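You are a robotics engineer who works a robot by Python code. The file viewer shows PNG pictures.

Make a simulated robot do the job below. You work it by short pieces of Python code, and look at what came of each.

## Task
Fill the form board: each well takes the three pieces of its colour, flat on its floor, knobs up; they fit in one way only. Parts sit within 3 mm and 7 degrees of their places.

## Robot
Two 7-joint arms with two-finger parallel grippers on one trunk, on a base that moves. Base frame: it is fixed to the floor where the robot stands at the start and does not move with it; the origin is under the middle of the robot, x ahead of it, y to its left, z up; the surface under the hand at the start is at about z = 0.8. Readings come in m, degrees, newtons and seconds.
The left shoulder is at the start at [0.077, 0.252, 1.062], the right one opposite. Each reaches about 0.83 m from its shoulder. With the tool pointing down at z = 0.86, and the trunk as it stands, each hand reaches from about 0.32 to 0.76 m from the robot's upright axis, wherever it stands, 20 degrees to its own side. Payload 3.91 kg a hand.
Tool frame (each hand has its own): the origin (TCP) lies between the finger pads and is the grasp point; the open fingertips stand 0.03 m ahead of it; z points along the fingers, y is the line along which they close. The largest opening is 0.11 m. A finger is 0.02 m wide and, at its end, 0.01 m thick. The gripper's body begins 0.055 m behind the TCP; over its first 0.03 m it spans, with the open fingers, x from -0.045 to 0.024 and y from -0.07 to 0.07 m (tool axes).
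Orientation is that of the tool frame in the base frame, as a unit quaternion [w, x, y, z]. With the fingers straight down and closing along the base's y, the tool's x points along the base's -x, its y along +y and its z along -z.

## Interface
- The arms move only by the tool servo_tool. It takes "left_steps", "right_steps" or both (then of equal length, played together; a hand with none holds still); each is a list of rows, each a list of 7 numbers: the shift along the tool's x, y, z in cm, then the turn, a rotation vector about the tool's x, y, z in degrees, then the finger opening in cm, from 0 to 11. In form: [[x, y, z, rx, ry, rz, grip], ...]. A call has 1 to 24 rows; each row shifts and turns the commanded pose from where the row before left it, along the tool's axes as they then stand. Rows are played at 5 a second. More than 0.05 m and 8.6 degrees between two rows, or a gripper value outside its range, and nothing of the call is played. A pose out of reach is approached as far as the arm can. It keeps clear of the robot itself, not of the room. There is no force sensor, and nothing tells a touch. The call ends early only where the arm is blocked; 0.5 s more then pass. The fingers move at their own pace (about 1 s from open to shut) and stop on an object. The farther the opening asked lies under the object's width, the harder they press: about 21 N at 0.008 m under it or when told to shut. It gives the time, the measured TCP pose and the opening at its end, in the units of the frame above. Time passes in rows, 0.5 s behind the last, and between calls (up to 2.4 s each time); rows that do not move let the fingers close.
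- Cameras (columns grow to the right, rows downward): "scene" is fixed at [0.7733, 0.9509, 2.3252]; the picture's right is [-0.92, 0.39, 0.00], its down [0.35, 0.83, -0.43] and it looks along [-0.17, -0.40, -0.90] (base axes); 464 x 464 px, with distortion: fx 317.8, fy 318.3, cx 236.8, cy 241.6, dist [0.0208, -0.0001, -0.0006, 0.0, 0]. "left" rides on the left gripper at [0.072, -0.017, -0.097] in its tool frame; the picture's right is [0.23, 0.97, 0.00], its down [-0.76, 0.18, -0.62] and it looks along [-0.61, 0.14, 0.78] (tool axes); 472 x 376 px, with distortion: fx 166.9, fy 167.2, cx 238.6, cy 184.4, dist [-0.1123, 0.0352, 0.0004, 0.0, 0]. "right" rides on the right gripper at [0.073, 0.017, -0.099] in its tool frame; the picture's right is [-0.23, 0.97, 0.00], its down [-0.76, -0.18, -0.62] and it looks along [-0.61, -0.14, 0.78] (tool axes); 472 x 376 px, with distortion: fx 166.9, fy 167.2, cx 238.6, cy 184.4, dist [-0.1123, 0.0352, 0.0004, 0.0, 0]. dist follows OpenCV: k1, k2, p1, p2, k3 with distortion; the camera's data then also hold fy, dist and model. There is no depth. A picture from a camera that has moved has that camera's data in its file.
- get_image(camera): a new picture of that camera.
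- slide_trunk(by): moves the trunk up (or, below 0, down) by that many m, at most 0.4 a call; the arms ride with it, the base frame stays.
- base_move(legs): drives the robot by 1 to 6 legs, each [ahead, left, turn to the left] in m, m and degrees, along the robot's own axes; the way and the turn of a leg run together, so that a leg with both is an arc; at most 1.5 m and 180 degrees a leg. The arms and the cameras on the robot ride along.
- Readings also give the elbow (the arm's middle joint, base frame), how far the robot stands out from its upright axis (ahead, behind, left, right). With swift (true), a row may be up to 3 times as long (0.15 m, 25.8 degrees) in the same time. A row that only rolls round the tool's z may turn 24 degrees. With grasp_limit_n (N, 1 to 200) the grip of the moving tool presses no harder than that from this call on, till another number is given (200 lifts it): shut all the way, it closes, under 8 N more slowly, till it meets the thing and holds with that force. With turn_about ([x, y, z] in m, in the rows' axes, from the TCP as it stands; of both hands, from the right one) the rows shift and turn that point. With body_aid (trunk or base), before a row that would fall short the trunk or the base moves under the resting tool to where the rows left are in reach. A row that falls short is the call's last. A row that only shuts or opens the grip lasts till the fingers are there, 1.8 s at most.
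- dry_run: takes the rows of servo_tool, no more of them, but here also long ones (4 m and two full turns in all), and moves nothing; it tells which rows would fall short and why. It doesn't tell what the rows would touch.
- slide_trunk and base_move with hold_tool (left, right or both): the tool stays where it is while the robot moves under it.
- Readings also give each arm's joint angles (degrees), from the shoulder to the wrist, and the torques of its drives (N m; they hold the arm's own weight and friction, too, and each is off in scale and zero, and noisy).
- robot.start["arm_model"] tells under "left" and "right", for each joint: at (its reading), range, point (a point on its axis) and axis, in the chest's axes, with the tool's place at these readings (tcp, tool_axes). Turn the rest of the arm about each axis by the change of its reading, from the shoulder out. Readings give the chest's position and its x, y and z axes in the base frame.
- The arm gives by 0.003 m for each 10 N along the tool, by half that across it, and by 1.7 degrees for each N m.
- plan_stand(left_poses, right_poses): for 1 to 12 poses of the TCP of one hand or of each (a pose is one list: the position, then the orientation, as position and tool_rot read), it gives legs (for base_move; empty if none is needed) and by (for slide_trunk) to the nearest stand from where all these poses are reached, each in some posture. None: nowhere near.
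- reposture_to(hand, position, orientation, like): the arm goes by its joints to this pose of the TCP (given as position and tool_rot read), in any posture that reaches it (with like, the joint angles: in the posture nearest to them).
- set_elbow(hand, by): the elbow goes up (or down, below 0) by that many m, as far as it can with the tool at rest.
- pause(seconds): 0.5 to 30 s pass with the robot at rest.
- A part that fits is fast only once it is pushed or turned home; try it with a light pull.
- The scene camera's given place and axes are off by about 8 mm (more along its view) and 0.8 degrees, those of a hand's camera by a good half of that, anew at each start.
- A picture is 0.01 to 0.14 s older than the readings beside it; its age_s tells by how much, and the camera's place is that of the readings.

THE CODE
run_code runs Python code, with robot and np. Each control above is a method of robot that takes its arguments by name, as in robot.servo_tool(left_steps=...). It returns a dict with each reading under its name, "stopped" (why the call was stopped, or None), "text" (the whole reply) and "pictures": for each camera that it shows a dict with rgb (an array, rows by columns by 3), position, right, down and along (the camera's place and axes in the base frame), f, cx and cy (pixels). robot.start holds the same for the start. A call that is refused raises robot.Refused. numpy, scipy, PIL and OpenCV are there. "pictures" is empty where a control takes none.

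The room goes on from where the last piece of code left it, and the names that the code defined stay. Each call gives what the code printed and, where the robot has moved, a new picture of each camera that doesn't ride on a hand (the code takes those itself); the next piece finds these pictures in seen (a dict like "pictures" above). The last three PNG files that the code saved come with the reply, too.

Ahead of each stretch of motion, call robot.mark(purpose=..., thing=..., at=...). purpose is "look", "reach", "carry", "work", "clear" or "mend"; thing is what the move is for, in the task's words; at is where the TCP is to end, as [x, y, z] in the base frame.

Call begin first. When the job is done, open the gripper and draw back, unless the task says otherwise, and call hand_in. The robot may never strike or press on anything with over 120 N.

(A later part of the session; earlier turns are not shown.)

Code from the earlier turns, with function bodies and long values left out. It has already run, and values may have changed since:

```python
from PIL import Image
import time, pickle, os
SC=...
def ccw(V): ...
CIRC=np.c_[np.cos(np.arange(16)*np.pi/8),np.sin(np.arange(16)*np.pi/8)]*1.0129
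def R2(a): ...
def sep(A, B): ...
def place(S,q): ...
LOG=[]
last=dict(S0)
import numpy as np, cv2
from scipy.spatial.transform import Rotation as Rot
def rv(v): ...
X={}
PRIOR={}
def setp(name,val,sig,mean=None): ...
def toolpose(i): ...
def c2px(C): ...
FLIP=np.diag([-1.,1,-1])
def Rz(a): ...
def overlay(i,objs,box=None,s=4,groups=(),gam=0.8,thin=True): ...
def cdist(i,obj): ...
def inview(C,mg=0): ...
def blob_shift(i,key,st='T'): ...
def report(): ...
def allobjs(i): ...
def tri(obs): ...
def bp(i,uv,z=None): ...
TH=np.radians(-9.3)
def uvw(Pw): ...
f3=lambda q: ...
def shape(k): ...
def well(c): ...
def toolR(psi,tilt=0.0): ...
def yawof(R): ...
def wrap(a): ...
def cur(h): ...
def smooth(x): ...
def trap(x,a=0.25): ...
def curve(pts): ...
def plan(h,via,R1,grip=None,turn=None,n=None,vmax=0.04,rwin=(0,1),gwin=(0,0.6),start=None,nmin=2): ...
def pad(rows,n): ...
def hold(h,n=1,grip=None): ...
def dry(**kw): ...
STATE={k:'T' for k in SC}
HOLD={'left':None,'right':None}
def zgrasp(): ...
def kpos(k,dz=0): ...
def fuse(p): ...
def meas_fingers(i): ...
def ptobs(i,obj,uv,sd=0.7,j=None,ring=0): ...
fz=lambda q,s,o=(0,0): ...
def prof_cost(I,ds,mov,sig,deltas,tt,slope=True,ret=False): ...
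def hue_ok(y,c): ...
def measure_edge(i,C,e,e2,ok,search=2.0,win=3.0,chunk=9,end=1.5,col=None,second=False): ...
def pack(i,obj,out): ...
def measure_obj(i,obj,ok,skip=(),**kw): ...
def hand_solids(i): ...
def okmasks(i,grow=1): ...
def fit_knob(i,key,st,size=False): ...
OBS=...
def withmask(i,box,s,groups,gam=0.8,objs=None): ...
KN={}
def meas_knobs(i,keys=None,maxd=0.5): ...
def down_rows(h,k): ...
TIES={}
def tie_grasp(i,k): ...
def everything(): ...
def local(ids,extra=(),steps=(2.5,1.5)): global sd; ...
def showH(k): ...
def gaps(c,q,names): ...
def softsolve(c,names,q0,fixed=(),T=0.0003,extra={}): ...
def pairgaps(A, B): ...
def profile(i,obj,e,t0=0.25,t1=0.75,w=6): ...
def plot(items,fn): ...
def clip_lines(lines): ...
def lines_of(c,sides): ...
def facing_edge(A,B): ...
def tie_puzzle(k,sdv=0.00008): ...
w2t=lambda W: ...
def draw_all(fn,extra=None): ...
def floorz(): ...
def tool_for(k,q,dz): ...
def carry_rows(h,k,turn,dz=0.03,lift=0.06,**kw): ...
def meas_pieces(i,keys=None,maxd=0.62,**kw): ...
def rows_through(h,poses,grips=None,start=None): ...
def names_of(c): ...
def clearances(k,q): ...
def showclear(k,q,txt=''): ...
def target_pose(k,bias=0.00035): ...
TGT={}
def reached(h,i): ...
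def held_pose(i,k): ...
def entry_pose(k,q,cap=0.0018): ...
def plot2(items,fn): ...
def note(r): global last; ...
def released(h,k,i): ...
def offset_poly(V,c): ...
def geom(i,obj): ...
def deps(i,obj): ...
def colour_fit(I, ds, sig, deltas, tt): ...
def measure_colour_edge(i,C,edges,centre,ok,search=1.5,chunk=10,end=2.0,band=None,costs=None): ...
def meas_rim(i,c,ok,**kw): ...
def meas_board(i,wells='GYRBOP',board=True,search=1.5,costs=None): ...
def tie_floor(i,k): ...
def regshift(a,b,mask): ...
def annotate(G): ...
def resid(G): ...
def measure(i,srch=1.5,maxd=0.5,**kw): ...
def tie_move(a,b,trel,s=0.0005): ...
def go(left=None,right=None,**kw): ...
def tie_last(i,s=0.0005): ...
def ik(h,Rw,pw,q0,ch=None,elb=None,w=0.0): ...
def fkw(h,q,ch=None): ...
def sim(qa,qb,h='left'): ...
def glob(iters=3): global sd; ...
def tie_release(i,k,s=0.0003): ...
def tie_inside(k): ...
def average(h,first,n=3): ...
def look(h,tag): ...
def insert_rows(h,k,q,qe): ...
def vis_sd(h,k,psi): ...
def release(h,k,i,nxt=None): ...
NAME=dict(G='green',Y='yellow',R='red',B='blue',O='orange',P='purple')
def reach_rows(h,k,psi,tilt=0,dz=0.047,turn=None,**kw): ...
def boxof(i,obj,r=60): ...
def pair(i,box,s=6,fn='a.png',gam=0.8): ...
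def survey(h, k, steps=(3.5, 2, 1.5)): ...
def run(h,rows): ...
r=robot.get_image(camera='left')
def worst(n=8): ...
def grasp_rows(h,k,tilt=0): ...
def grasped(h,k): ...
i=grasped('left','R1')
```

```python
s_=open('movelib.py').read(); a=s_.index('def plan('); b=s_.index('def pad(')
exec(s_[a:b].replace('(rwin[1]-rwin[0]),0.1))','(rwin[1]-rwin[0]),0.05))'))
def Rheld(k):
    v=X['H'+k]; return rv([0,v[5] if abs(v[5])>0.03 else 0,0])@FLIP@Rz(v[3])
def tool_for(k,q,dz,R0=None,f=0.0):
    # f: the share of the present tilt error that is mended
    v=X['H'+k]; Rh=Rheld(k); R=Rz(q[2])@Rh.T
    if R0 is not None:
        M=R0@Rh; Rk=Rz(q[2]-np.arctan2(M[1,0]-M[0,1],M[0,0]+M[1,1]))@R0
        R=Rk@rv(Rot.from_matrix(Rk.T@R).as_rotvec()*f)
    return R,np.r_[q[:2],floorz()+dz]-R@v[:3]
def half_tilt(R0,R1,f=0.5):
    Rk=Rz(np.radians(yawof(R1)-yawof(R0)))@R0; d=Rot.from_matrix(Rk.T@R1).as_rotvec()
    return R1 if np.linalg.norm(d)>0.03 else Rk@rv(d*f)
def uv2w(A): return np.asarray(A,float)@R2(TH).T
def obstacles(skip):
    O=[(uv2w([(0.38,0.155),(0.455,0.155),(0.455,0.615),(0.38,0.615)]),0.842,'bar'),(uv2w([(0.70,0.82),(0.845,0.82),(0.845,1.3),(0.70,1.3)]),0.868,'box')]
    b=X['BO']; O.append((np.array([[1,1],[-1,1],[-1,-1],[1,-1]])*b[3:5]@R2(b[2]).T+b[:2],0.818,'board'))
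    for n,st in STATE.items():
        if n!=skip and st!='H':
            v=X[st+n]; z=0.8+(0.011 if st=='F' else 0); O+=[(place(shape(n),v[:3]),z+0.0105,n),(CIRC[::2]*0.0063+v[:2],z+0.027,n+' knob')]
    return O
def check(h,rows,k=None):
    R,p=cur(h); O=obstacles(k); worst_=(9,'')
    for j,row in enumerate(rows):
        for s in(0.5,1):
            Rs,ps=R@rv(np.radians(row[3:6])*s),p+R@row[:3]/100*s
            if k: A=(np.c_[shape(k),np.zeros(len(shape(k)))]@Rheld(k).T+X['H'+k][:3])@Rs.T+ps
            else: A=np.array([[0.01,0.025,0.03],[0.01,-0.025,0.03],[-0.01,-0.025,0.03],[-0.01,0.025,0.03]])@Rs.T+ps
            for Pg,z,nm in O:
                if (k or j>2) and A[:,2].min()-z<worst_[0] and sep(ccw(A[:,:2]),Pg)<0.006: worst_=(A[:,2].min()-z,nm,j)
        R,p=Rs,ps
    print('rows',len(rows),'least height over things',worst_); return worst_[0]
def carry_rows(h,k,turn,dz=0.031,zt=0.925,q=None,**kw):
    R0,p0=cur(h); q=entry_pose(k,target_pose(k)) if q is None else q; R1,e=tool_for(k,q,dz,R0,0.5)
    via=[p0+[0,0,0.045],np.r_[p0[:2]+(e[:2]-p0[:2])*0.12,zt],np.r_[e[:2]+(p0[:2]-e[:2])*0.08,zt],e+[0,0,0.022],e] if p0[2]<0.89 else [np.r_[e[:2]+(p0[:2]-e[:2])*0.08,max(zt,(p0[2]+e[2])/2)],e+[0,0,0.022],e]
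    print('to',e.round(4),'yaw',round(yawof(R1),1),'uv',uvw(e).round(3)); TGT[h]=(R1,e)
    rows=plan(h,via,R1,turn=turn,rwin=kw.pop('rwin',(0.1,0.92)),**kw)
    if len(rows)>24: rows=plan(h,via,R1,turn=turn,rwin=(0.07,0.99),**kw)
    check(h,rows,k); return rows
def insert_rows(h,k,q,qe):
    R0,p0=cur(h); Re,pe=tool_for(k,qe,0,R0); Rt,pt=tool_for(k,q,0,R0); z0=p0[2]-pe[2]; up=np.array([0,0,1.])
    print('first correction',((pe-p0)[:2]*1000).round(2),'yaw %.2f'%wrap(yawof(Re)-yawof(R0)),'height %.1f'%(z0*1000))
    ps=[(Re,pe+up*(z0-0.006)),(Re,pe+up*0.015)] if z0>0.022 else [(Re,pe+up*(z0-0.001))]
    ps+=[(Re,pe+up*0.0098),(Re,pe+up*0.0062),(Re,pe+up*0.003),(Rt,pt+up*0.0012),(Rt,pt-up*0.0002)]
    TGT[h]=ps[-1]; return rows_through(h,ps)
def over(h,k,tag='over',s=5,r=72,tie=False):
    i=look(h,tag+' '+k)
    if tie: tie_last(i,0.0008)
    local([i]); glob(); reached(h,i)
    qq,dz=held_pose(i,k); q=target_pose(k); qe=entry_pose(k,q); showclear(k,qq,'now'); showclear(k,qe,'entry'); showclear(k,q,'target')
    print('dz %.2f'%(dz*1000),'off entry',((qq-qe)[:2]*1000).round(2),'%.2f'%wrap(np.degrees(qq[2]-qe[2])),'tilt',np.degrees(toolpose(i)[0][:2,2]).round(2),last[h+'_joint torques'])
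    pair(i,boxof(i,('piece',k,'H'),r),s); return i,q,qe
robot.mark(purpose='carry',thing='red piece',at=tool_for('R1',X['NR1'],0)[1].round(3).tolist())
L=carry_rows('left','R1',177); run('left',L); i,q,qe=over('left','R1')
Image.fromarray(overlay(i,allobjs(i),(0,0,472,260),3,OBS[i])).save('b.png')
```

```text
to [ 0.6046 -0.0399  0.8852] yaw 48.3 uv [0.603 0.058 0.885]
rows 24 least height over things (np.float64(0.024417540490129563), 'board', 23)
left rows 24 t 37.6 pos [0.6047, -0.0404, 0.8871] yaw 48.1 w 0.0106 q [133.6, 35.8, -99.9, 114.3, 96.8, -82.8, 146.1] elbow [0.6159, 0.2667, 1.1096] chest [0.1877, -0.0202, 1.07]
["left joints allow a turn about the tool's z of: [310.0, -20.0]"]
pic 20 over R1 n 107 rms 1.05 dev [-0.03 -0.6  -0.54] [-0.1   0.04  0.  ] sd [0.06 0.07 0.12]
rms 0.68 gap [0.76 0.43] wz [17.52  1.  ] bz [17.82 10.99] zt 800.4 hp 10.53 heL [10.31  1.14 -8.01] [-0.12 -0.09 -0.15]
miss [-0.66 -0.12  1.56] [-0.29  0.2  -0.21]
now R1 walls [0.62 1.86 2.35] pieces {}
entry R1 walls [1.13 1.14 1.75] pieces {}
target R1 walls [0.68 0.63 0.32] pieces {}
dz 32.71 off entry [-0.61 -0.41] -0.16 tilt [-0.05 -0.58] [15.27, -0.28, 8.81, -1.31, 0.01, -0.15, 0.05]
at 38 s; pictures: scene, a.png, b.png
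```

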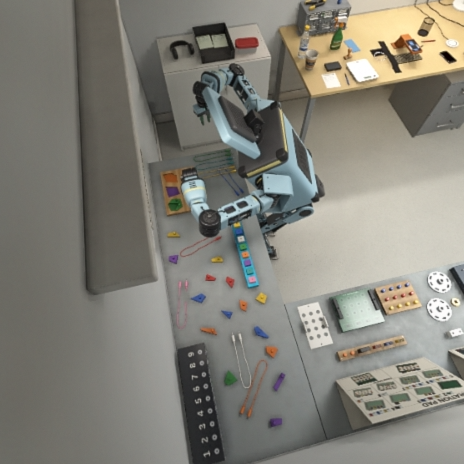

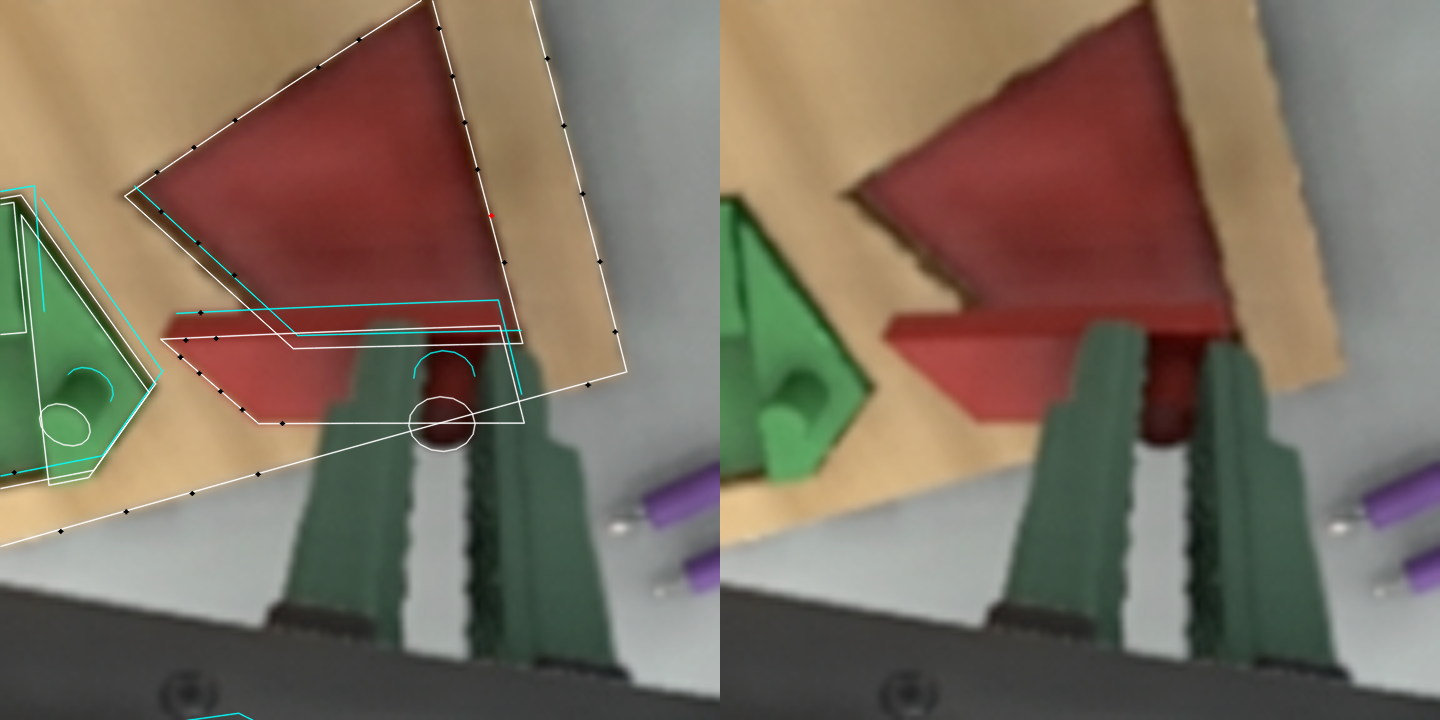

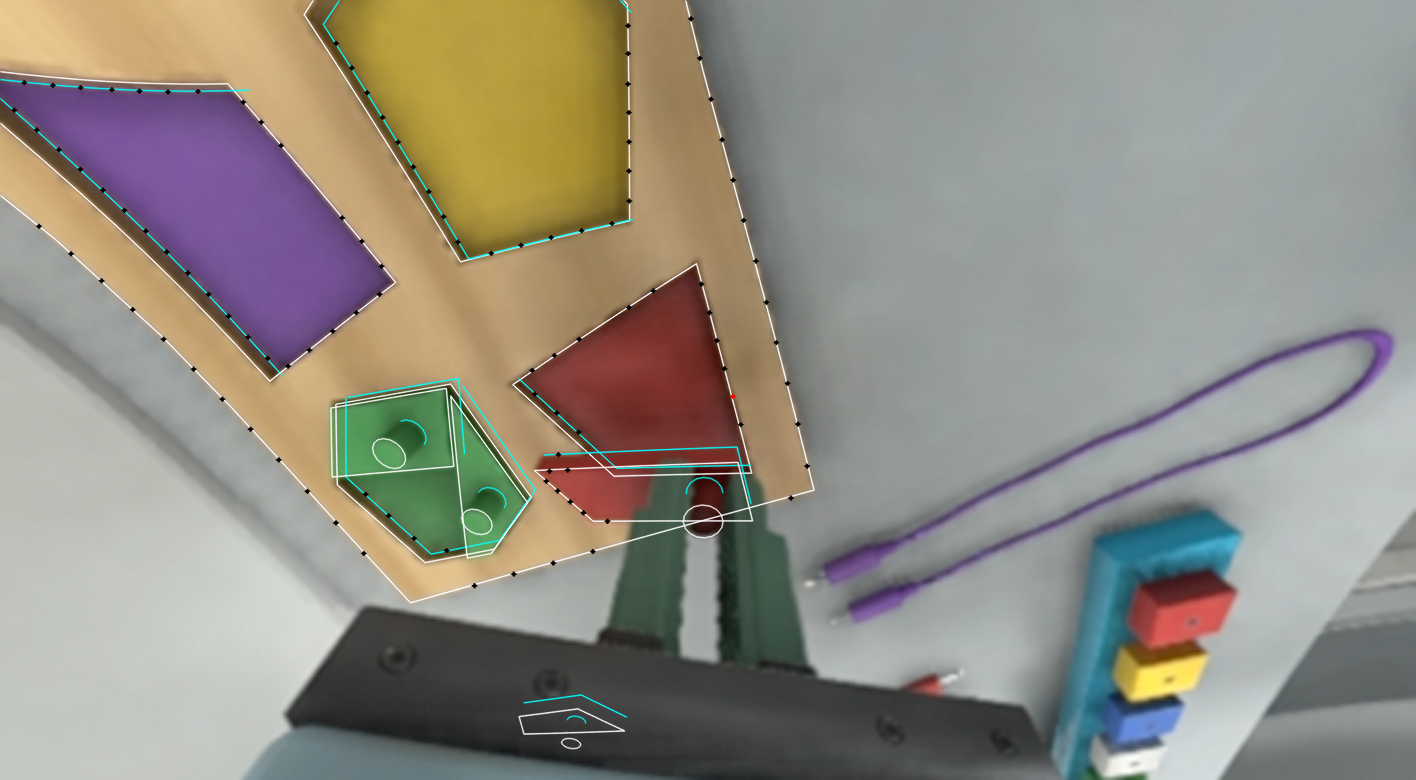

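```python
def tool_for(k,q,dz,R0=None,f=0.0):
    v=X['H'+k]; Rh=Rheld(k); R=Rz(q[2])@Rh.T
    if R0 is not None:
        M=R0@Rh; E=M@Rz(-np.arctan2(M[1,0]-M[0,1],M[0,0]+M[1,1]))
        R=rv(Rot.from_matrix(E).as_rotvec()*(1-f))@R
    return R,np.r_[q[:2],floorz()+dz]-R@v[:3]
def insert_rows(h,k,q,qe):
    R0,p0=cur(h); z0=p0[2]-tool_for(k,qe,0,R0)[1][2]; f=0.4 if z0>0.022 else 0
    Re,pe=tool_for(k,qe,0,R0,f); Rt,pt=tool_for(k,q,0,R0,f); up=np.array([0,0,1.])
    print('first correction',((pe-p0)[:2]*1000).round(2),'yaw %.2f'%wrap(yawof(Re)-yawof(R0)),'height %.1f'%(z0*1000))
    ps=[(Re,pe+up*(z0-0.006)),(Re,pe+up*0.016)] if z0>0.022 else [(Re,pe+up*(z0-0.001))]
    ps+=[(Re,pe+up*0.0098),(Re,pe+up*0.0062),(Re,pe+up*0.003),(Rt,pt+up*0.0012),(Rt,pt-up*0.0002)]
    TGT[h]=ps[-1]; return rows_through(h,ps)
go(left=insert_rows('left','R1',q,qe)); i,q,qe=over('left','R1','in',6,60)
```

```text
first correction [0.59 0.23] yaw 0.15 height 32.7
left rows 7 t 39.3 pos [0.6048, -0.0379, 0.8549] yaw 49.1 w 0.0106 q [130.8, 35.5, -102.5, 114.2, 92.9, -80.2, 147.6] elbow [0.6195, 0.2661, 1.095] chest [0.1868, -0.0206, 1.0699]
["left joints allow a turn about the tool's z of: [320.0, -20.0]"]
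pic 21 in R1 n 85 rms 0.96 dev [ 0.02 -0.2  -0.17] [-0.05  0.09 -0.  ] sd [0.05 0.04 0.09]
rms 0.69 gap [0.76 0.43] wz [17.49  1.  ] bz [17.83 10.87] zt 800.4 hp 10.53 heL [10.29  1.14 -8.02] [-0.12 -0.08 -0.15]
miss [ 0.09 -0.42  0.82] [ 0.12 -0.2   0.15]
now R1 walls [1.03 0.43 0.54] pieces {}
entry R1 walls [1.13 1.14 1.75] pieces {}
target R1 walls [0.68 0.64 0.32] pieces {}
dz 0.74 off entry [0.14 1.56] 0.90 tilt [ 0.16 -0.23] [13.69, -0.94, 8.1, -1.14, -0.15, 0.0, 0.04]
at 39 s; pictures: scene, a.png
```

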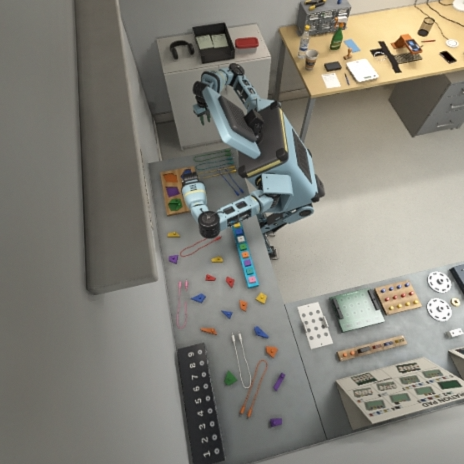

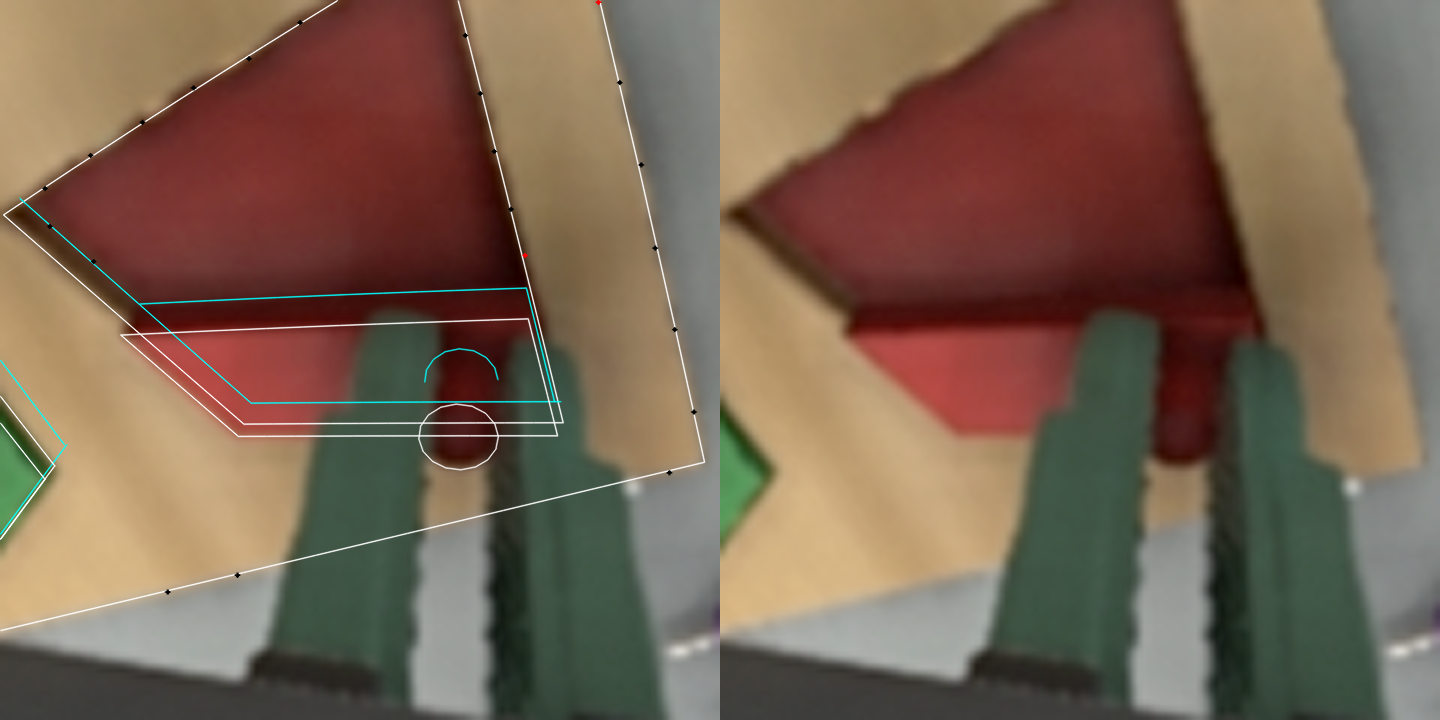

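```python
release('left','R1',i)
robot.mark(purpose='reach',thing='red piece',at=kpos('R3').round(3).tolist())
L=reach_rows('left','R3',-8); check('left',L); run('left',L); i=survey('left','R3')
```

```text
left rows 1 t 39.9 pos [0.605, -0.0376, 0.8535] yaw 49.1 w 0.0197 q [130.7, 35.4, -102.5, 114.2, 92.8, -80.1, 147.7] elbow [0.6195, 0.2661, 1.095] chest [0.1868, -0.0207, 1.0698]
["left joints allow a turn about the tool's z of: [320.0, -20.0]"]
pic 22 open R1 n 80 rms 0.80 dev [-0.18 -0.18  0.09] [-0.    0.07  0.  ] sd [0.05 0.04 0.1 ]
hand moved on release [ 0.09 -0.15 -0.86]
rows 19 least height over things (np.float64(0.02757547041713415), 'R1 knob', 3)
left rows 19 t 44.2 pos [0.6005, 0.4562, 0.8917] yaw -7.8 w 0.029 q [138.7, 113.7, -96.0, 114.8, 88.0, -100.7, 14.1] elbow [0.3057, 0.5425, 1.0242] chest [0.1877, -0.0194, 1.0688]
["left joints allow a turn about the tool's z of: [180.0, -150.0]"]
pic 23 hover R3 n 139 rms 0.72 dev [-0.48 -0.98  0.51] [-0.01 -0.   -0.  ] sd [0.08 0.09 0.07]
rms 0.69 gap [0.81 0.56] wz [17.63  1.  ] bz [17.95 10.93] zt 800.2 hp 10.66 heL [10.31  1.15 -8.03] [-0.12 -0.08 -0.14]
rms 0.81 gap [0.79 0.57] wz [17.57  1.  ] bz [17.87 10.87] zt 800.3 hp 10.62 heL [10.31  1.14 -8.07] [-0.12 -0.07 -0.14]
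miss [-1.49  0.73  1.1 ] [-0.27  0.01  0.12]
R3 edges [5 0 4 5] rms px 0.06 knob [array([-0.12,  0.13])] T [0.6012 0.4556 0.    ] turn 49.0
at 44 s; pictures: scene, a.png
```

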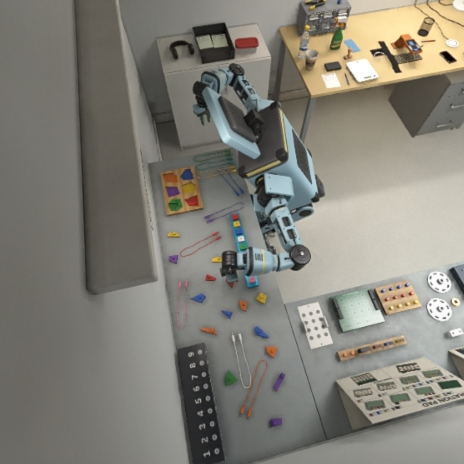

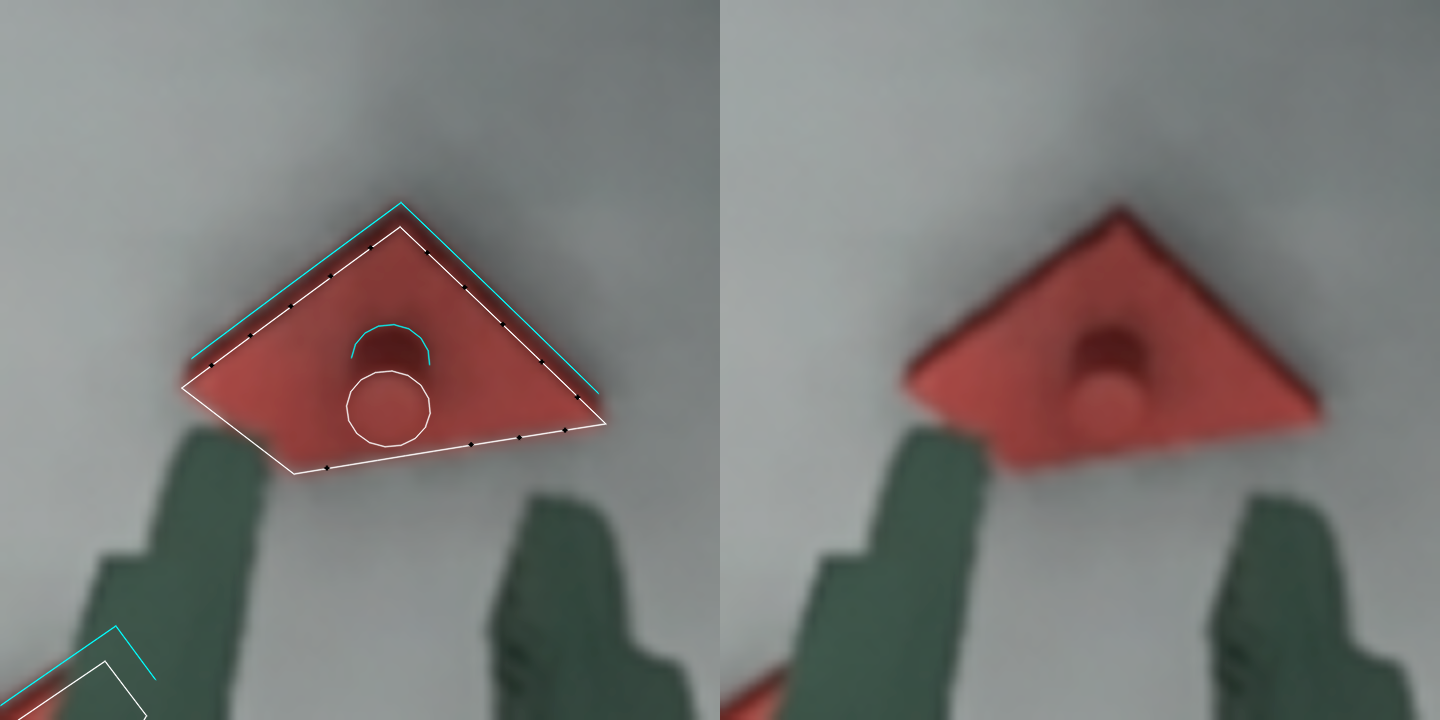

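```python
def grasp_rows(h,k,tilt=0):
    R0,p0=cur(h); R1=toolR(yawof(R0),tilt); miss=np.clip(p0-TGT[h][1],-0.002,0.002)
    e=kpos(k,0.01*abs(np.sin(np.radians(tilt)))*0.5)+np.r_[-0.024*R1[:2,2],0]; print(h,'correction',((e-p0)*1000).round(1)); TGT[h]=(R1,e); e=e+0.4*miss
    return np.r_[plan(h,[e+[0,0,0.02],e],half_tilt(R0,R1,0.3),grip=2.4,n=5,gwin=(0,1)),hold(h,1,0.0)]
def insert_rows(h,k,q,qe):
    R0,p0=cur(h); z0=p0[2]-tool_for(k,qe,0,R0)[1][2]; f=0.4 if z0>0.022 else 0
    Re,pe=tool_for(k,qe,0,R0,f); Rt,pt=tool_for(k,q,0,R0,f); up=np.array([0,0,1.])
    print('first correction',((pe-p0)[:2]*1000).round(2),'yaw %.2f'%wrap(yawof(Re)-yawof(R0)),'height %.1f'%(z0*1000))
    ps=[(Re,pe+up*(z0-0.006)),(Re,pe+up*0.016)] if z0>0.022 else [(Re,pe+up*(z0-0.001))]
    ps+=[(Re,pe+up*0.0098),(Re,pe+up*0.0064),(Re,pe+up*0.0035),(Rt,pt+up*0.0018),(Rt,pt+up*0.0002)]
    TGT[h]=ps[-1]; return rows_through(h,ps)
def carry(h,k,turn,**kw):
    robot.mark(purpose='carry',thing=NAME[k[0]]+' piece',at=tool_for(k,X['N'+k],0)[1].round(3).tolist())
    rows=carry_rows(h,k,turn,**kw); run(h,rows); return over(h,k)
def ok_grasp(h,k): assert 0.0095<last[h+'_width']<0.012 and abs(X['H'+k][0])<0.004 and abs(X['H'+k][1])<0.002
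go(left=grasp_rows('left','R3')); i=grasped('left','R3'); os.replace('a.png','g.png'); ok_grasp('left','R3')
i,q,qe=carry('left','R3',49,dz=0.0145)
```

```text
left correction [  1.3  -0.3 -48.1]
left rows 6 t 46.0 pos [0.602, 0.4569, 0.8422] yaw -7.8 w 0.0105 q [137.6, 114.4, -104.0, 114.8, 84.1, -92.3, 13.8] elbow [0.3069, 0.5429, 1.0226] chest [0.1864, -0.0199, 1.0705]
["left joints allow a turn about the tool's z of: [180.0, -160.0]"]
pic 24 grasp R3 n 123 rms 0.75 dev [-0.6  -0.71  0.62] [0.02 0.01 0.04] sd [0.04 0.07 0.03]
rms 0.69 gap [0.79 0.61] wz [17.73  1.  ] bz [18.05 11.02] zt 800.0 hp 10.79 heL [10.32  1.16 -8.05] [-0.12 -0.08 -0.14]
miss [-0.15  0.33  0.16] [ 0.16 -0.17  0.01]
HR3 [ 0.03 -0.02 43.9 ] [7.82 0.15 0.16] sd [0.34 0.28 0.29] [0.29 0.15 0.17]
turned in the grip by -0.07 width 0.0105
to [ 0.6231 -0.0773  0.8695] yaw 41.2 uv [0.627 0.024 0.869]
rows 22 least height over things (np.float64(-0.005121112210147993), 'R1 knob', 20)
left rows 22 t 50.9 pos [0.6229, -0.077, 0.8704] yaw 40.9 w 0.0105 q [133.8, 29.1, -100.5, 105.4, 97.5, -82.4, 136.6] elbow [0.6216, 0.2294, 1.0972] chest [0.1889, -0.0214, 1.0574]
["left joints allow a turn about the tool's z of: [300.0, -30.0]"]
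pic 25 over R3 n 75 rms 0.82 dev [-0.33 -0.18 -1.23] [0.03 0.01 0.05] sd [0.06 0.07 0.09]
rms 0.69 gap [0.78 0.53] wz [17.72  1.  ] bz [18.04 11.03] zt 800.1 hp 10.79 heL [10.34  1.14 -8.05] [-0.12 -0.08 -0.14]
miss [-0.62  0.16 -0.38] [-0.17  0.05 -0.28]
now R3 walls [1.5  2.93] pieces {'R1': 1.63}
entry R3 walls [1.41 2.23] pieces {'R1': 1.44}
target R3 walls [0.93 0.6 ] pieces {'R1': 0.88}
dz 14.09 off entry [-0.66  0.04] -0.16 tilt [ 0.04 -0.09] [15.95, 0.38, 8.77, -1.09, 0.03, -0.18, 0.06]
at 51 s; pictures: scene, g.png, a.png
```

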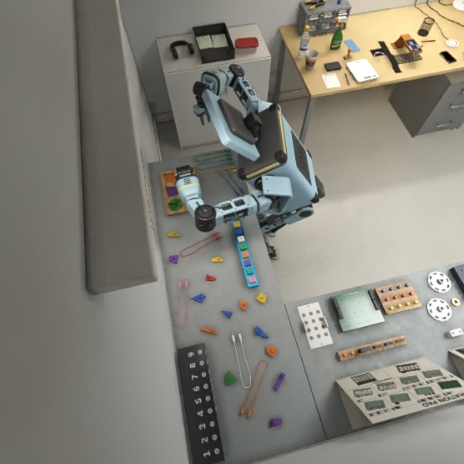

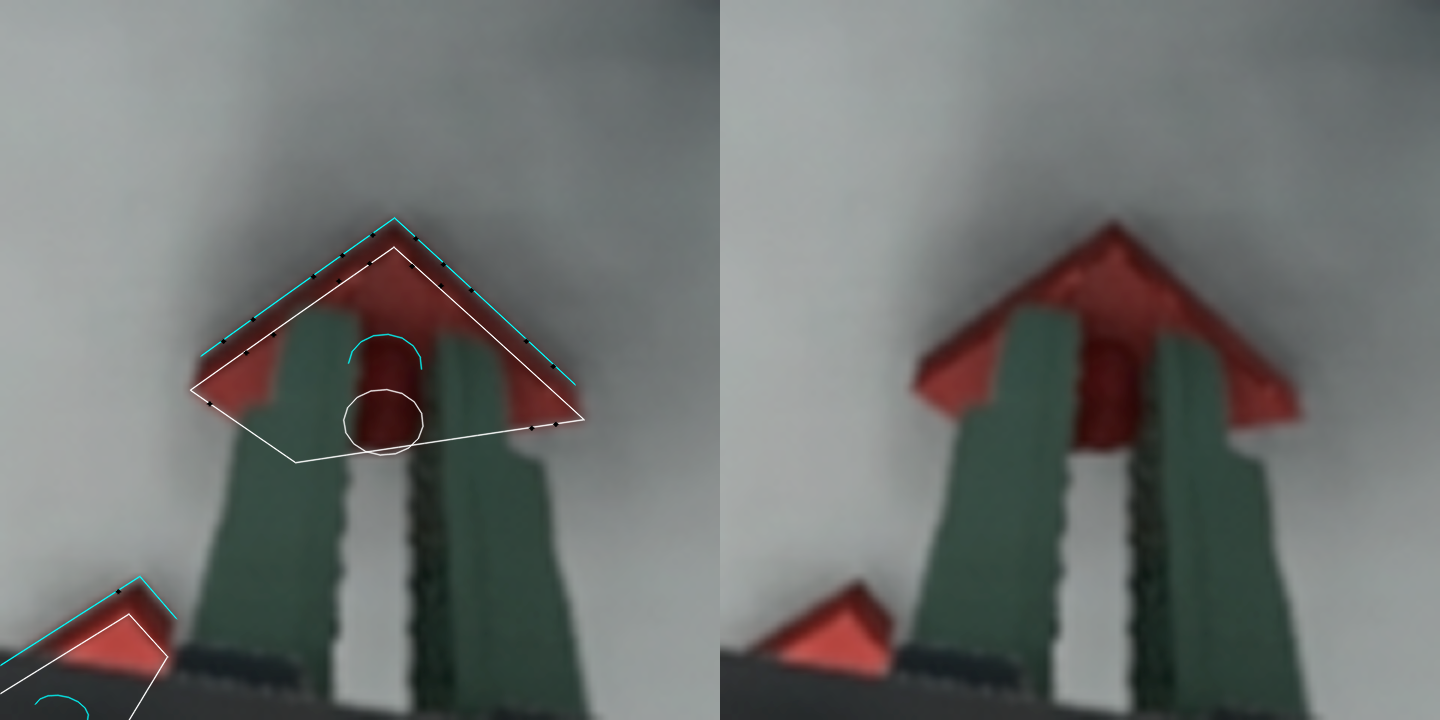

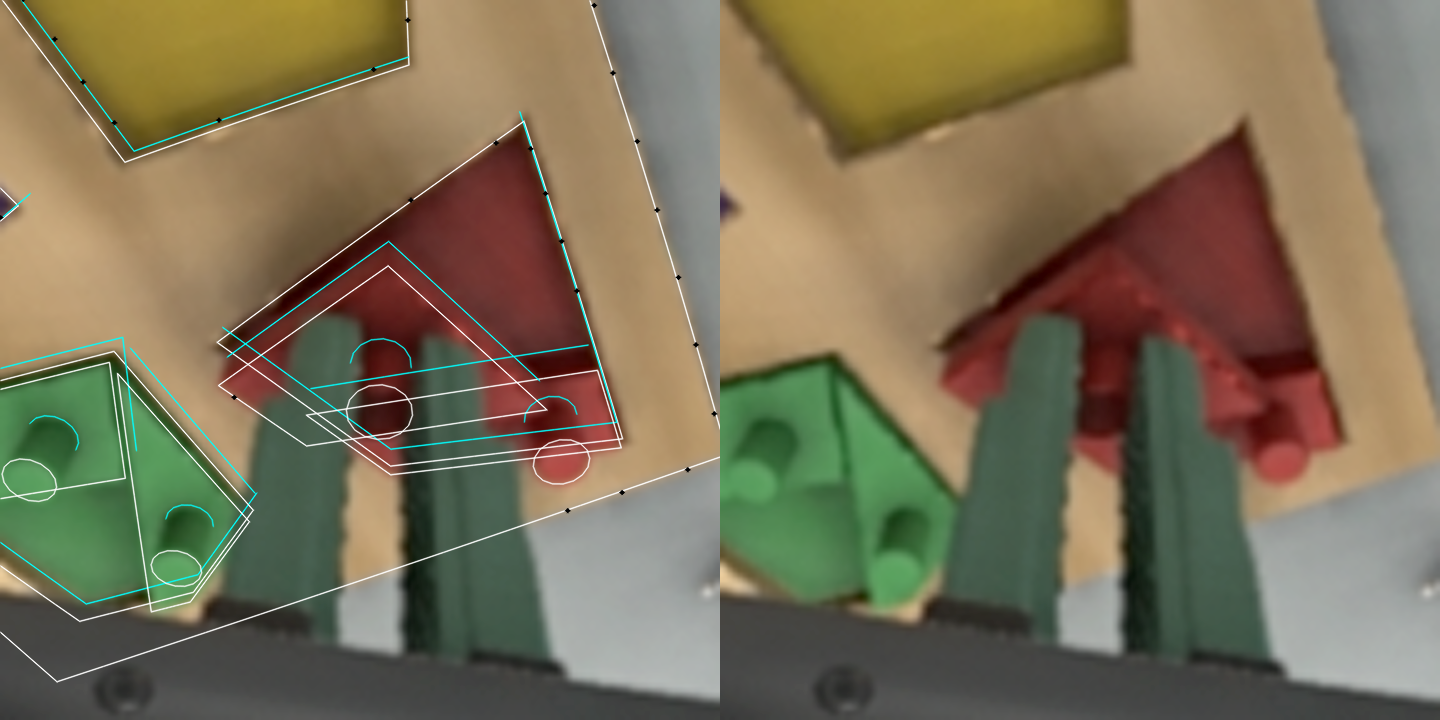

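```python
qq,_=held_pose(i,'R3'); go(left=insert_rows('left','R3',q,qq+np.r_[(qe-qq)[:2]*0.5,0])); i,q,qe=over('left','R3','in',6,60)
```

```text
first correction [ 0.33 -0.02] yaw -0.00 height 14.1
left rows 6 t 52.3 pos [0.6247, -0.078, 0.8565] yaw 40.9 w 0.0105 q [132.3, 28.9, -101.2, 105.0, 95.9, -81.4, 136.5] elbow [0.6262, 0.2282, 1.085] chest [0.1888, -0.0215, 1.0576]
["left joints allow a turn about the tool's z of: [300.0, -30.0]"]
pic 26 in R3 n 83 rms 0.93 dev [-0.22 -0.38 -0.61] [0.03 0.08 0.05] sd [0.05 0.06 0.07]
rms 0.70 gap [0.69 0.48] wz [17.68  1.  ] bz [18.02 11.02] zt 800.2 hp 10.79 heL [10.34  1.09 -8.05] [-0.13 -0.08 -0.15]
miss [-0.4  -0.67  0.52] [0.05 0.04 0.19]
now R3 walls [0.35 1.12] pieces {'R1': 1.67}
entry R3 walls [1.33 2.17] pieces {'R1': 1.34}
target R3 walls [0.83 0.52] pieces {'R1': 0.79}
dz 0.67 off entry [ 1.32 -0.97] -0.08 tilt [-0.01 -0.04] [15.88, -0.38, 8.66, -1.3, -0.13, -0.04, 0.06]
at 52 s; pictures: scene, a.png
```

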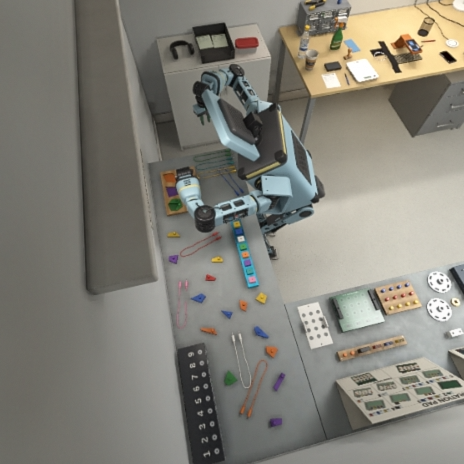

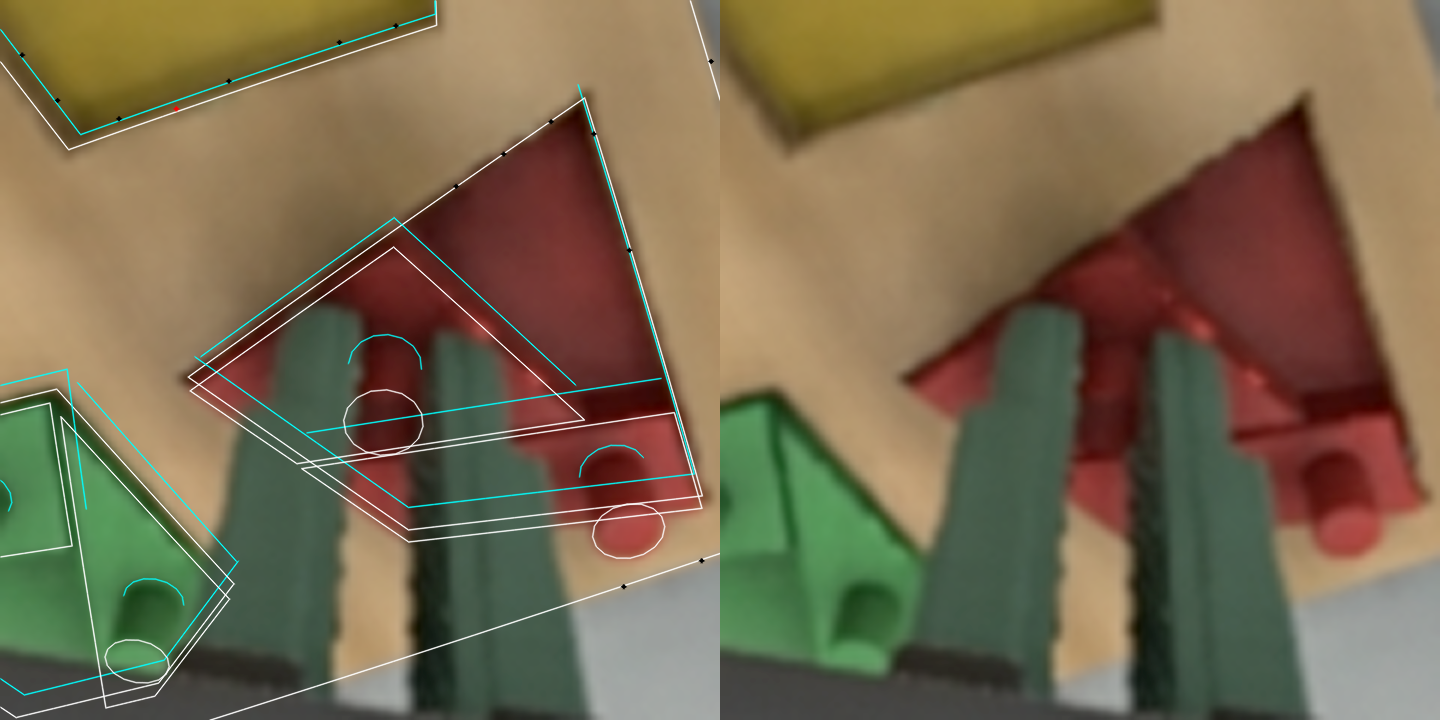

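```python
def room_left(k,qq):
    keep=dict(STATE); had=X.get('F'+k); X['F'+k]=qq.copy(); STATE[k]='F'; out={}
    for n in names_of(k[0]):
        if STATE[n]!='F':
            e_=entry_pose(n,target_pose(n)); w,o=clearances(n,e_); out[n]=round(float(min([w.min()]+list(o.values()))),2)
    STATE.update(keep); del X['F'+k]
    if had is not None: X['F'+k]=had
    return out
qq,_=held_pose(i,'R3'); print(room_left('R3',qq),room_left('R3',q),((qq-X['NR3'])*[1000,1000,57.3]).round(2))
```

```text
{'R2': 0.6} {'R2': 0.84} [-0.39 -0.36  0.05]
at 52 s; pictures: none, as the robot has not moved
```

```python
def target_pose(k,bias=0.0006):
    c=k[0]; names=names_of(c); fixed=[n for n in names if STATE[n]=='F' and n!=k]
    q0=[X[('F' if n in fixed else 'N')+n][:3] for n in names]
    if len(fixed)==2: return softsolve(c,names,q0,fixed)[names.index(k)]
    for b in(bias,bias*0.75,bias*0.5,bias*0.25,0):
        q=softsolve(c,names,q0,fixed,T=0.0002,extra={k:b,**{n:-b*0.5 for n in names if n!=k and n not in fixed}})[names.index(k)]
        w,o=clearances(k,q)
        if min([w.min()]+list(o.values()))>0.12: break
    return q
q=target_pose('R3'); showclear('R3',q); print(room_left('R3',q),((q-qq)*[1000,1000,57.3]).round(2))
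def release(h,k,i,nudge=None):
    qq,dz=held_pose(i,k); assert dz<0.002, dz
    rows=hold(h,1,2.0)
    if nudge is not None:
        R0,p0=cur(h); Rn,pn=tool_for(k,nudge,dz,R0); rows=np.r_[rows_through(h,[(Rn,pn)]),hold(h,1),rows]
    robot.mark(purpose='clear',thing=NAME[k[0]]+' piece',at=(cur(h)[1]+[0,0,0.05]).round(3).tolist())
    go(**{h:rows})
    setp('F'+k,qq,[0.003,0.003,0.1]); STATE[k]='F'; HOLD[h]=None
    j=look(h,'open '+k); local([j],steps=(1.5,)); print('hand moved on release',((toolpose(j)[1]-toolpose(i)[1])*1000).round(2))
    if nudge is not None: X['F'+k]=held_pose(j,k)[0]
    tie_release(i if nudge is None else j,k); tie_inside(k); showclear(k,X['F'+k],'left at'); pair(j,boxof(j,('piece',k,'F'),60),6,'o.png'); return j
release('left','R3',i,q)
robot.mark(purpose='reach',thing='red piece',at=kpos('R2').round(3).tolist())
L=reach_rows('left','R2',35); check('left',L); run('left',L); i=survey('left','R2')
```

```text
R3 walls [0.82 0.5 ] pieces {'R1': 0.83}
{'R2': 0.84} [ 0.55  0.55 -0.2 ]
left rows 3 t 53.2 pos [0.6248, -0.0761, 0.8547] yaw 40.9 w 0.0195 q [132.3, 29.1, -101.2, 105.0, 95.9, -81.4, 136.4] elbow [0.6252, 0.2297, 1.088] chest [0.1888, -0.0215, 1.0576]
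["left joints allow a turn about the tool's z of: [300.0, -50.0]"]
pic 27 open R3 n 70 rms 0.69 dev [ 0.26 -0.79 -0.33] [-0.01  0.01  0.01] sd [0.05 0.06 0.08]
hand moved on release [ 0.39  1.15 -0.2 ]
left at R3 walls [1.46 0.47] pieces {'R1': 0.47}
rows 18 least height over things (np.float64(0.031528226794737546), 'R1 knob', 3)
left rows 18 t 57.2 pos [0.697, 0.3929, 0.8899] yaw 34.9 w 0.0295 q [132.8, 94.0, -92.7, 103.0, 91.1, -96.9, 64.7] elbow [0.4193, 0.5189, 1.0428] chest [0.1894, -0.0201, 1.0551]
["left joints allow a turn about the tool's z of: [230.0, -100.0]"]
pic 28 hover R2 n 137 rms 0.72 dev [ 0.32 -0.44  1.07] [ 0.02 -0.05  0.05] sd [0.07 0.05 0.04]
rms 0.70 gap [0.75 0.47] wz [17.78  1.  ] bz [18.12 11.13] zt 800.1 hp 10.84 heL [10.39  1.06 -8.06] [-0.14 -0.1  -0.17]
rms 0.82 gap [0.75 0.47] wz [17.73  1.  ] bz [18.04 11.07] zt 800.1 hp 10.82 heL [10.38  1.04 -8.08] [-0.14 -0.09 -0.17]
miss [2.28 0.46 0.64] [-0.14  0.15 -0.06]
R2 edges [ 2 14  4  4] rms px 0.09 knob [array([ 0.02, -0.11])] T [0.695 0.393 0.   ] turn -55.0
at 57 s; pictures: scene, o.png, a.png
```

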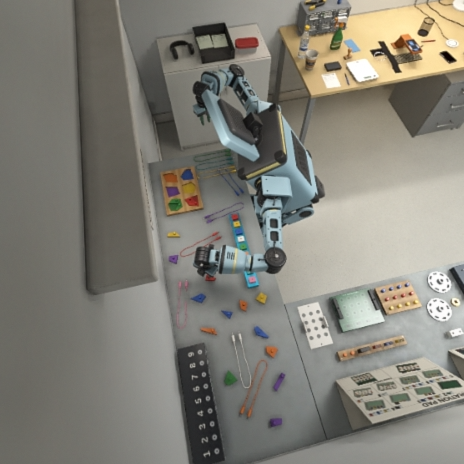

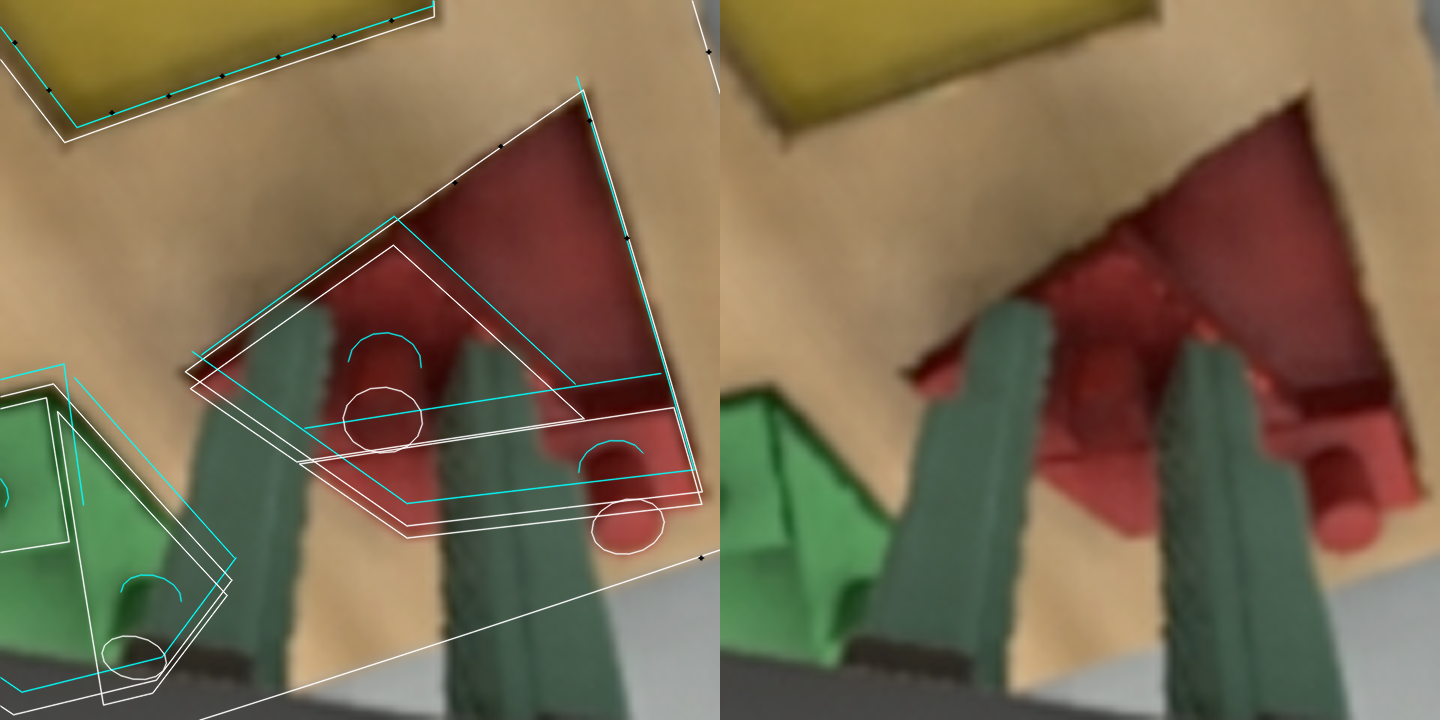

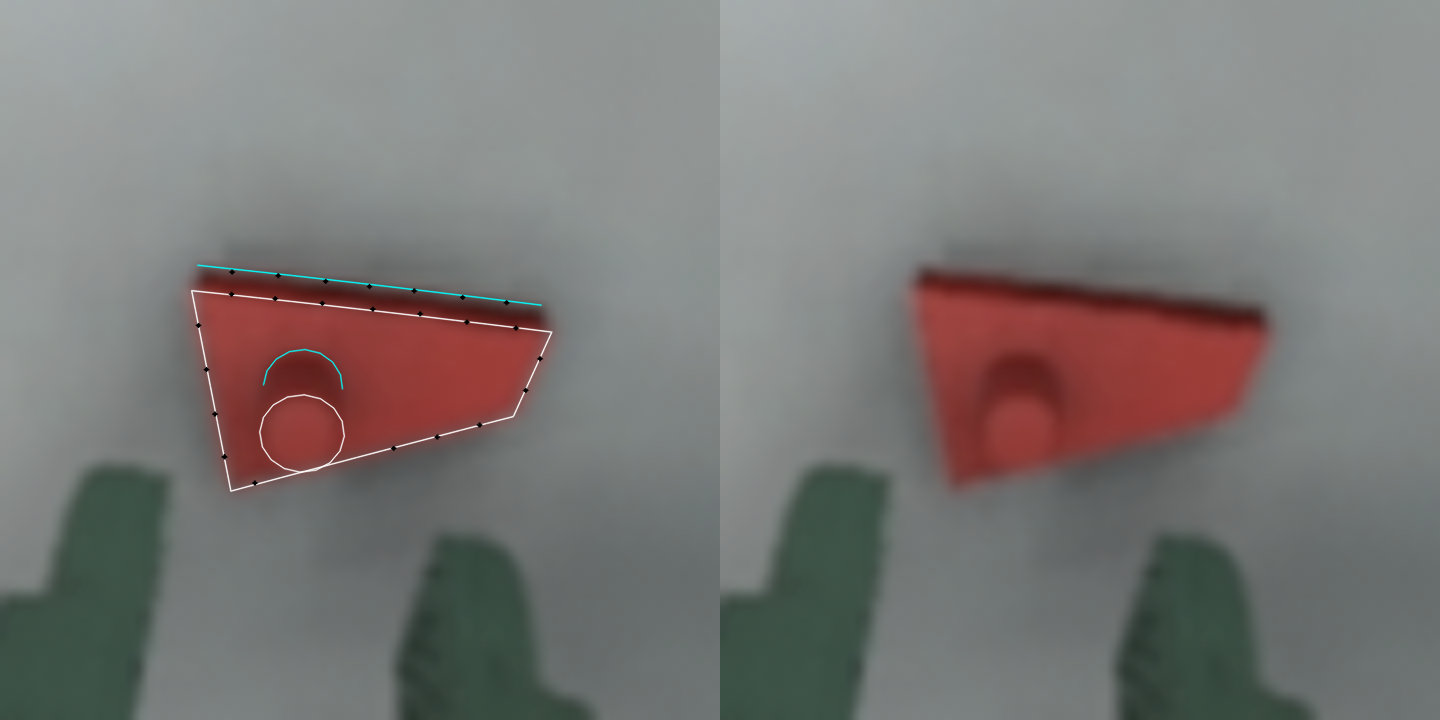

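```python
go(left=grasp_rows('left','R2')); i=grasped('left','R2'); os.replace('a.png','g.png'); ok_grasp('left','R2')
i,q,qe=carry('left','R2',-55,dz=0.0145)
```

```text
left correction [ -1.9  -0.3 -47.7]
left rows 6 t 59.0 pos [0.6963, 0.3917, 0.8454] yaw 34.6 w 0.011 q [127.8, 94.5, -95.8, 103.8, 89.2, -89.0, 64.6] elbow [0.4173, 0.521, 1.0434] chest [0.1894, -0.0202, 1.0551]
["left joints allow a turn about the tool's z of: [230.0, -100.0]"]
pic 29 grasp R2 n 110 rms 0.86 dev [-0.51 -0.66  0.78] [-0.05 -0.02 -0.04] sd [0.04 0.03 0.03]
rms 0.70 gap [0.76 0.46] wz [17.92  1.  ] bz [18.25 11.26] zt 799.9 hp 11.02 heL [10.41  1.07 -8.09] [-0.13 -0.09 -0.16]
miss [ 1.19 -0.55  2.11] [ 0.17  0.04 -0.41]
HR2 [ 0.74  0.24 46.18] [-34.6    0.11  -0.12] sd [0.37 0.33 0.28] [0.29 0.15 0.16]
turned in the grip by -0.04 width 0.011
to [ 0.5954 -0.0809  0.8718] yaw -20.4 uv [0.601 0.016 0.872]
rows 20 least height over things (np.float64(-0.012384320012218675), 'R1 knob', 19)
left rows 20 t 63.5 pos [0.5982, -0.081, 0.8703] yaw -20.0 w 0.011 q [128.0, 28.8, -92.3, 109.2, 93.8, -88.6, 81.0] elbow [0.6259, 0.2245, 1.0674] chest [0.1898, -0.0218, 1.0528]
["left joints allow a turn about the tool's z of: [250.0, -90.0]"]
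pic 30 over R2 n 109 rms 1.02 dev [-0.46 -0.49  0.72] [ 0.04 -0.02  0.04] sd [0.04 0.07 0.06]
rms 0.71 gap [0.76 0.47] wz [17.95  1.  ] bz [18.33 11.32] zt 799.8 hp 11.01 heL [10.42  1.04 -8.09] [-0.14 -0.1  -0.17]
miss [ 2.06 -0.77 -1.12] [-0.06 -0.02  0.36]
now R2 walls [ 2.78 -0.17] pieces {'R1': 0.83, 'R3': -0.95}
entry R2 walls [0.82 0.82] pieces {'R1': 0.88, 'R3': 0.94}
target R2 walls [0.79 0.8 ] pieces {'R1': 0.91, 'R3': 0.96}
dz 13.34 off entry [ 2.03 -0.85] 0.35 tilt [-0.01  0.03] [15.38, -0.36, 8.76, -0.99, -0.11, -0.01, -0.01]
at 63 s; pictures: scene, g.png, a.png
```

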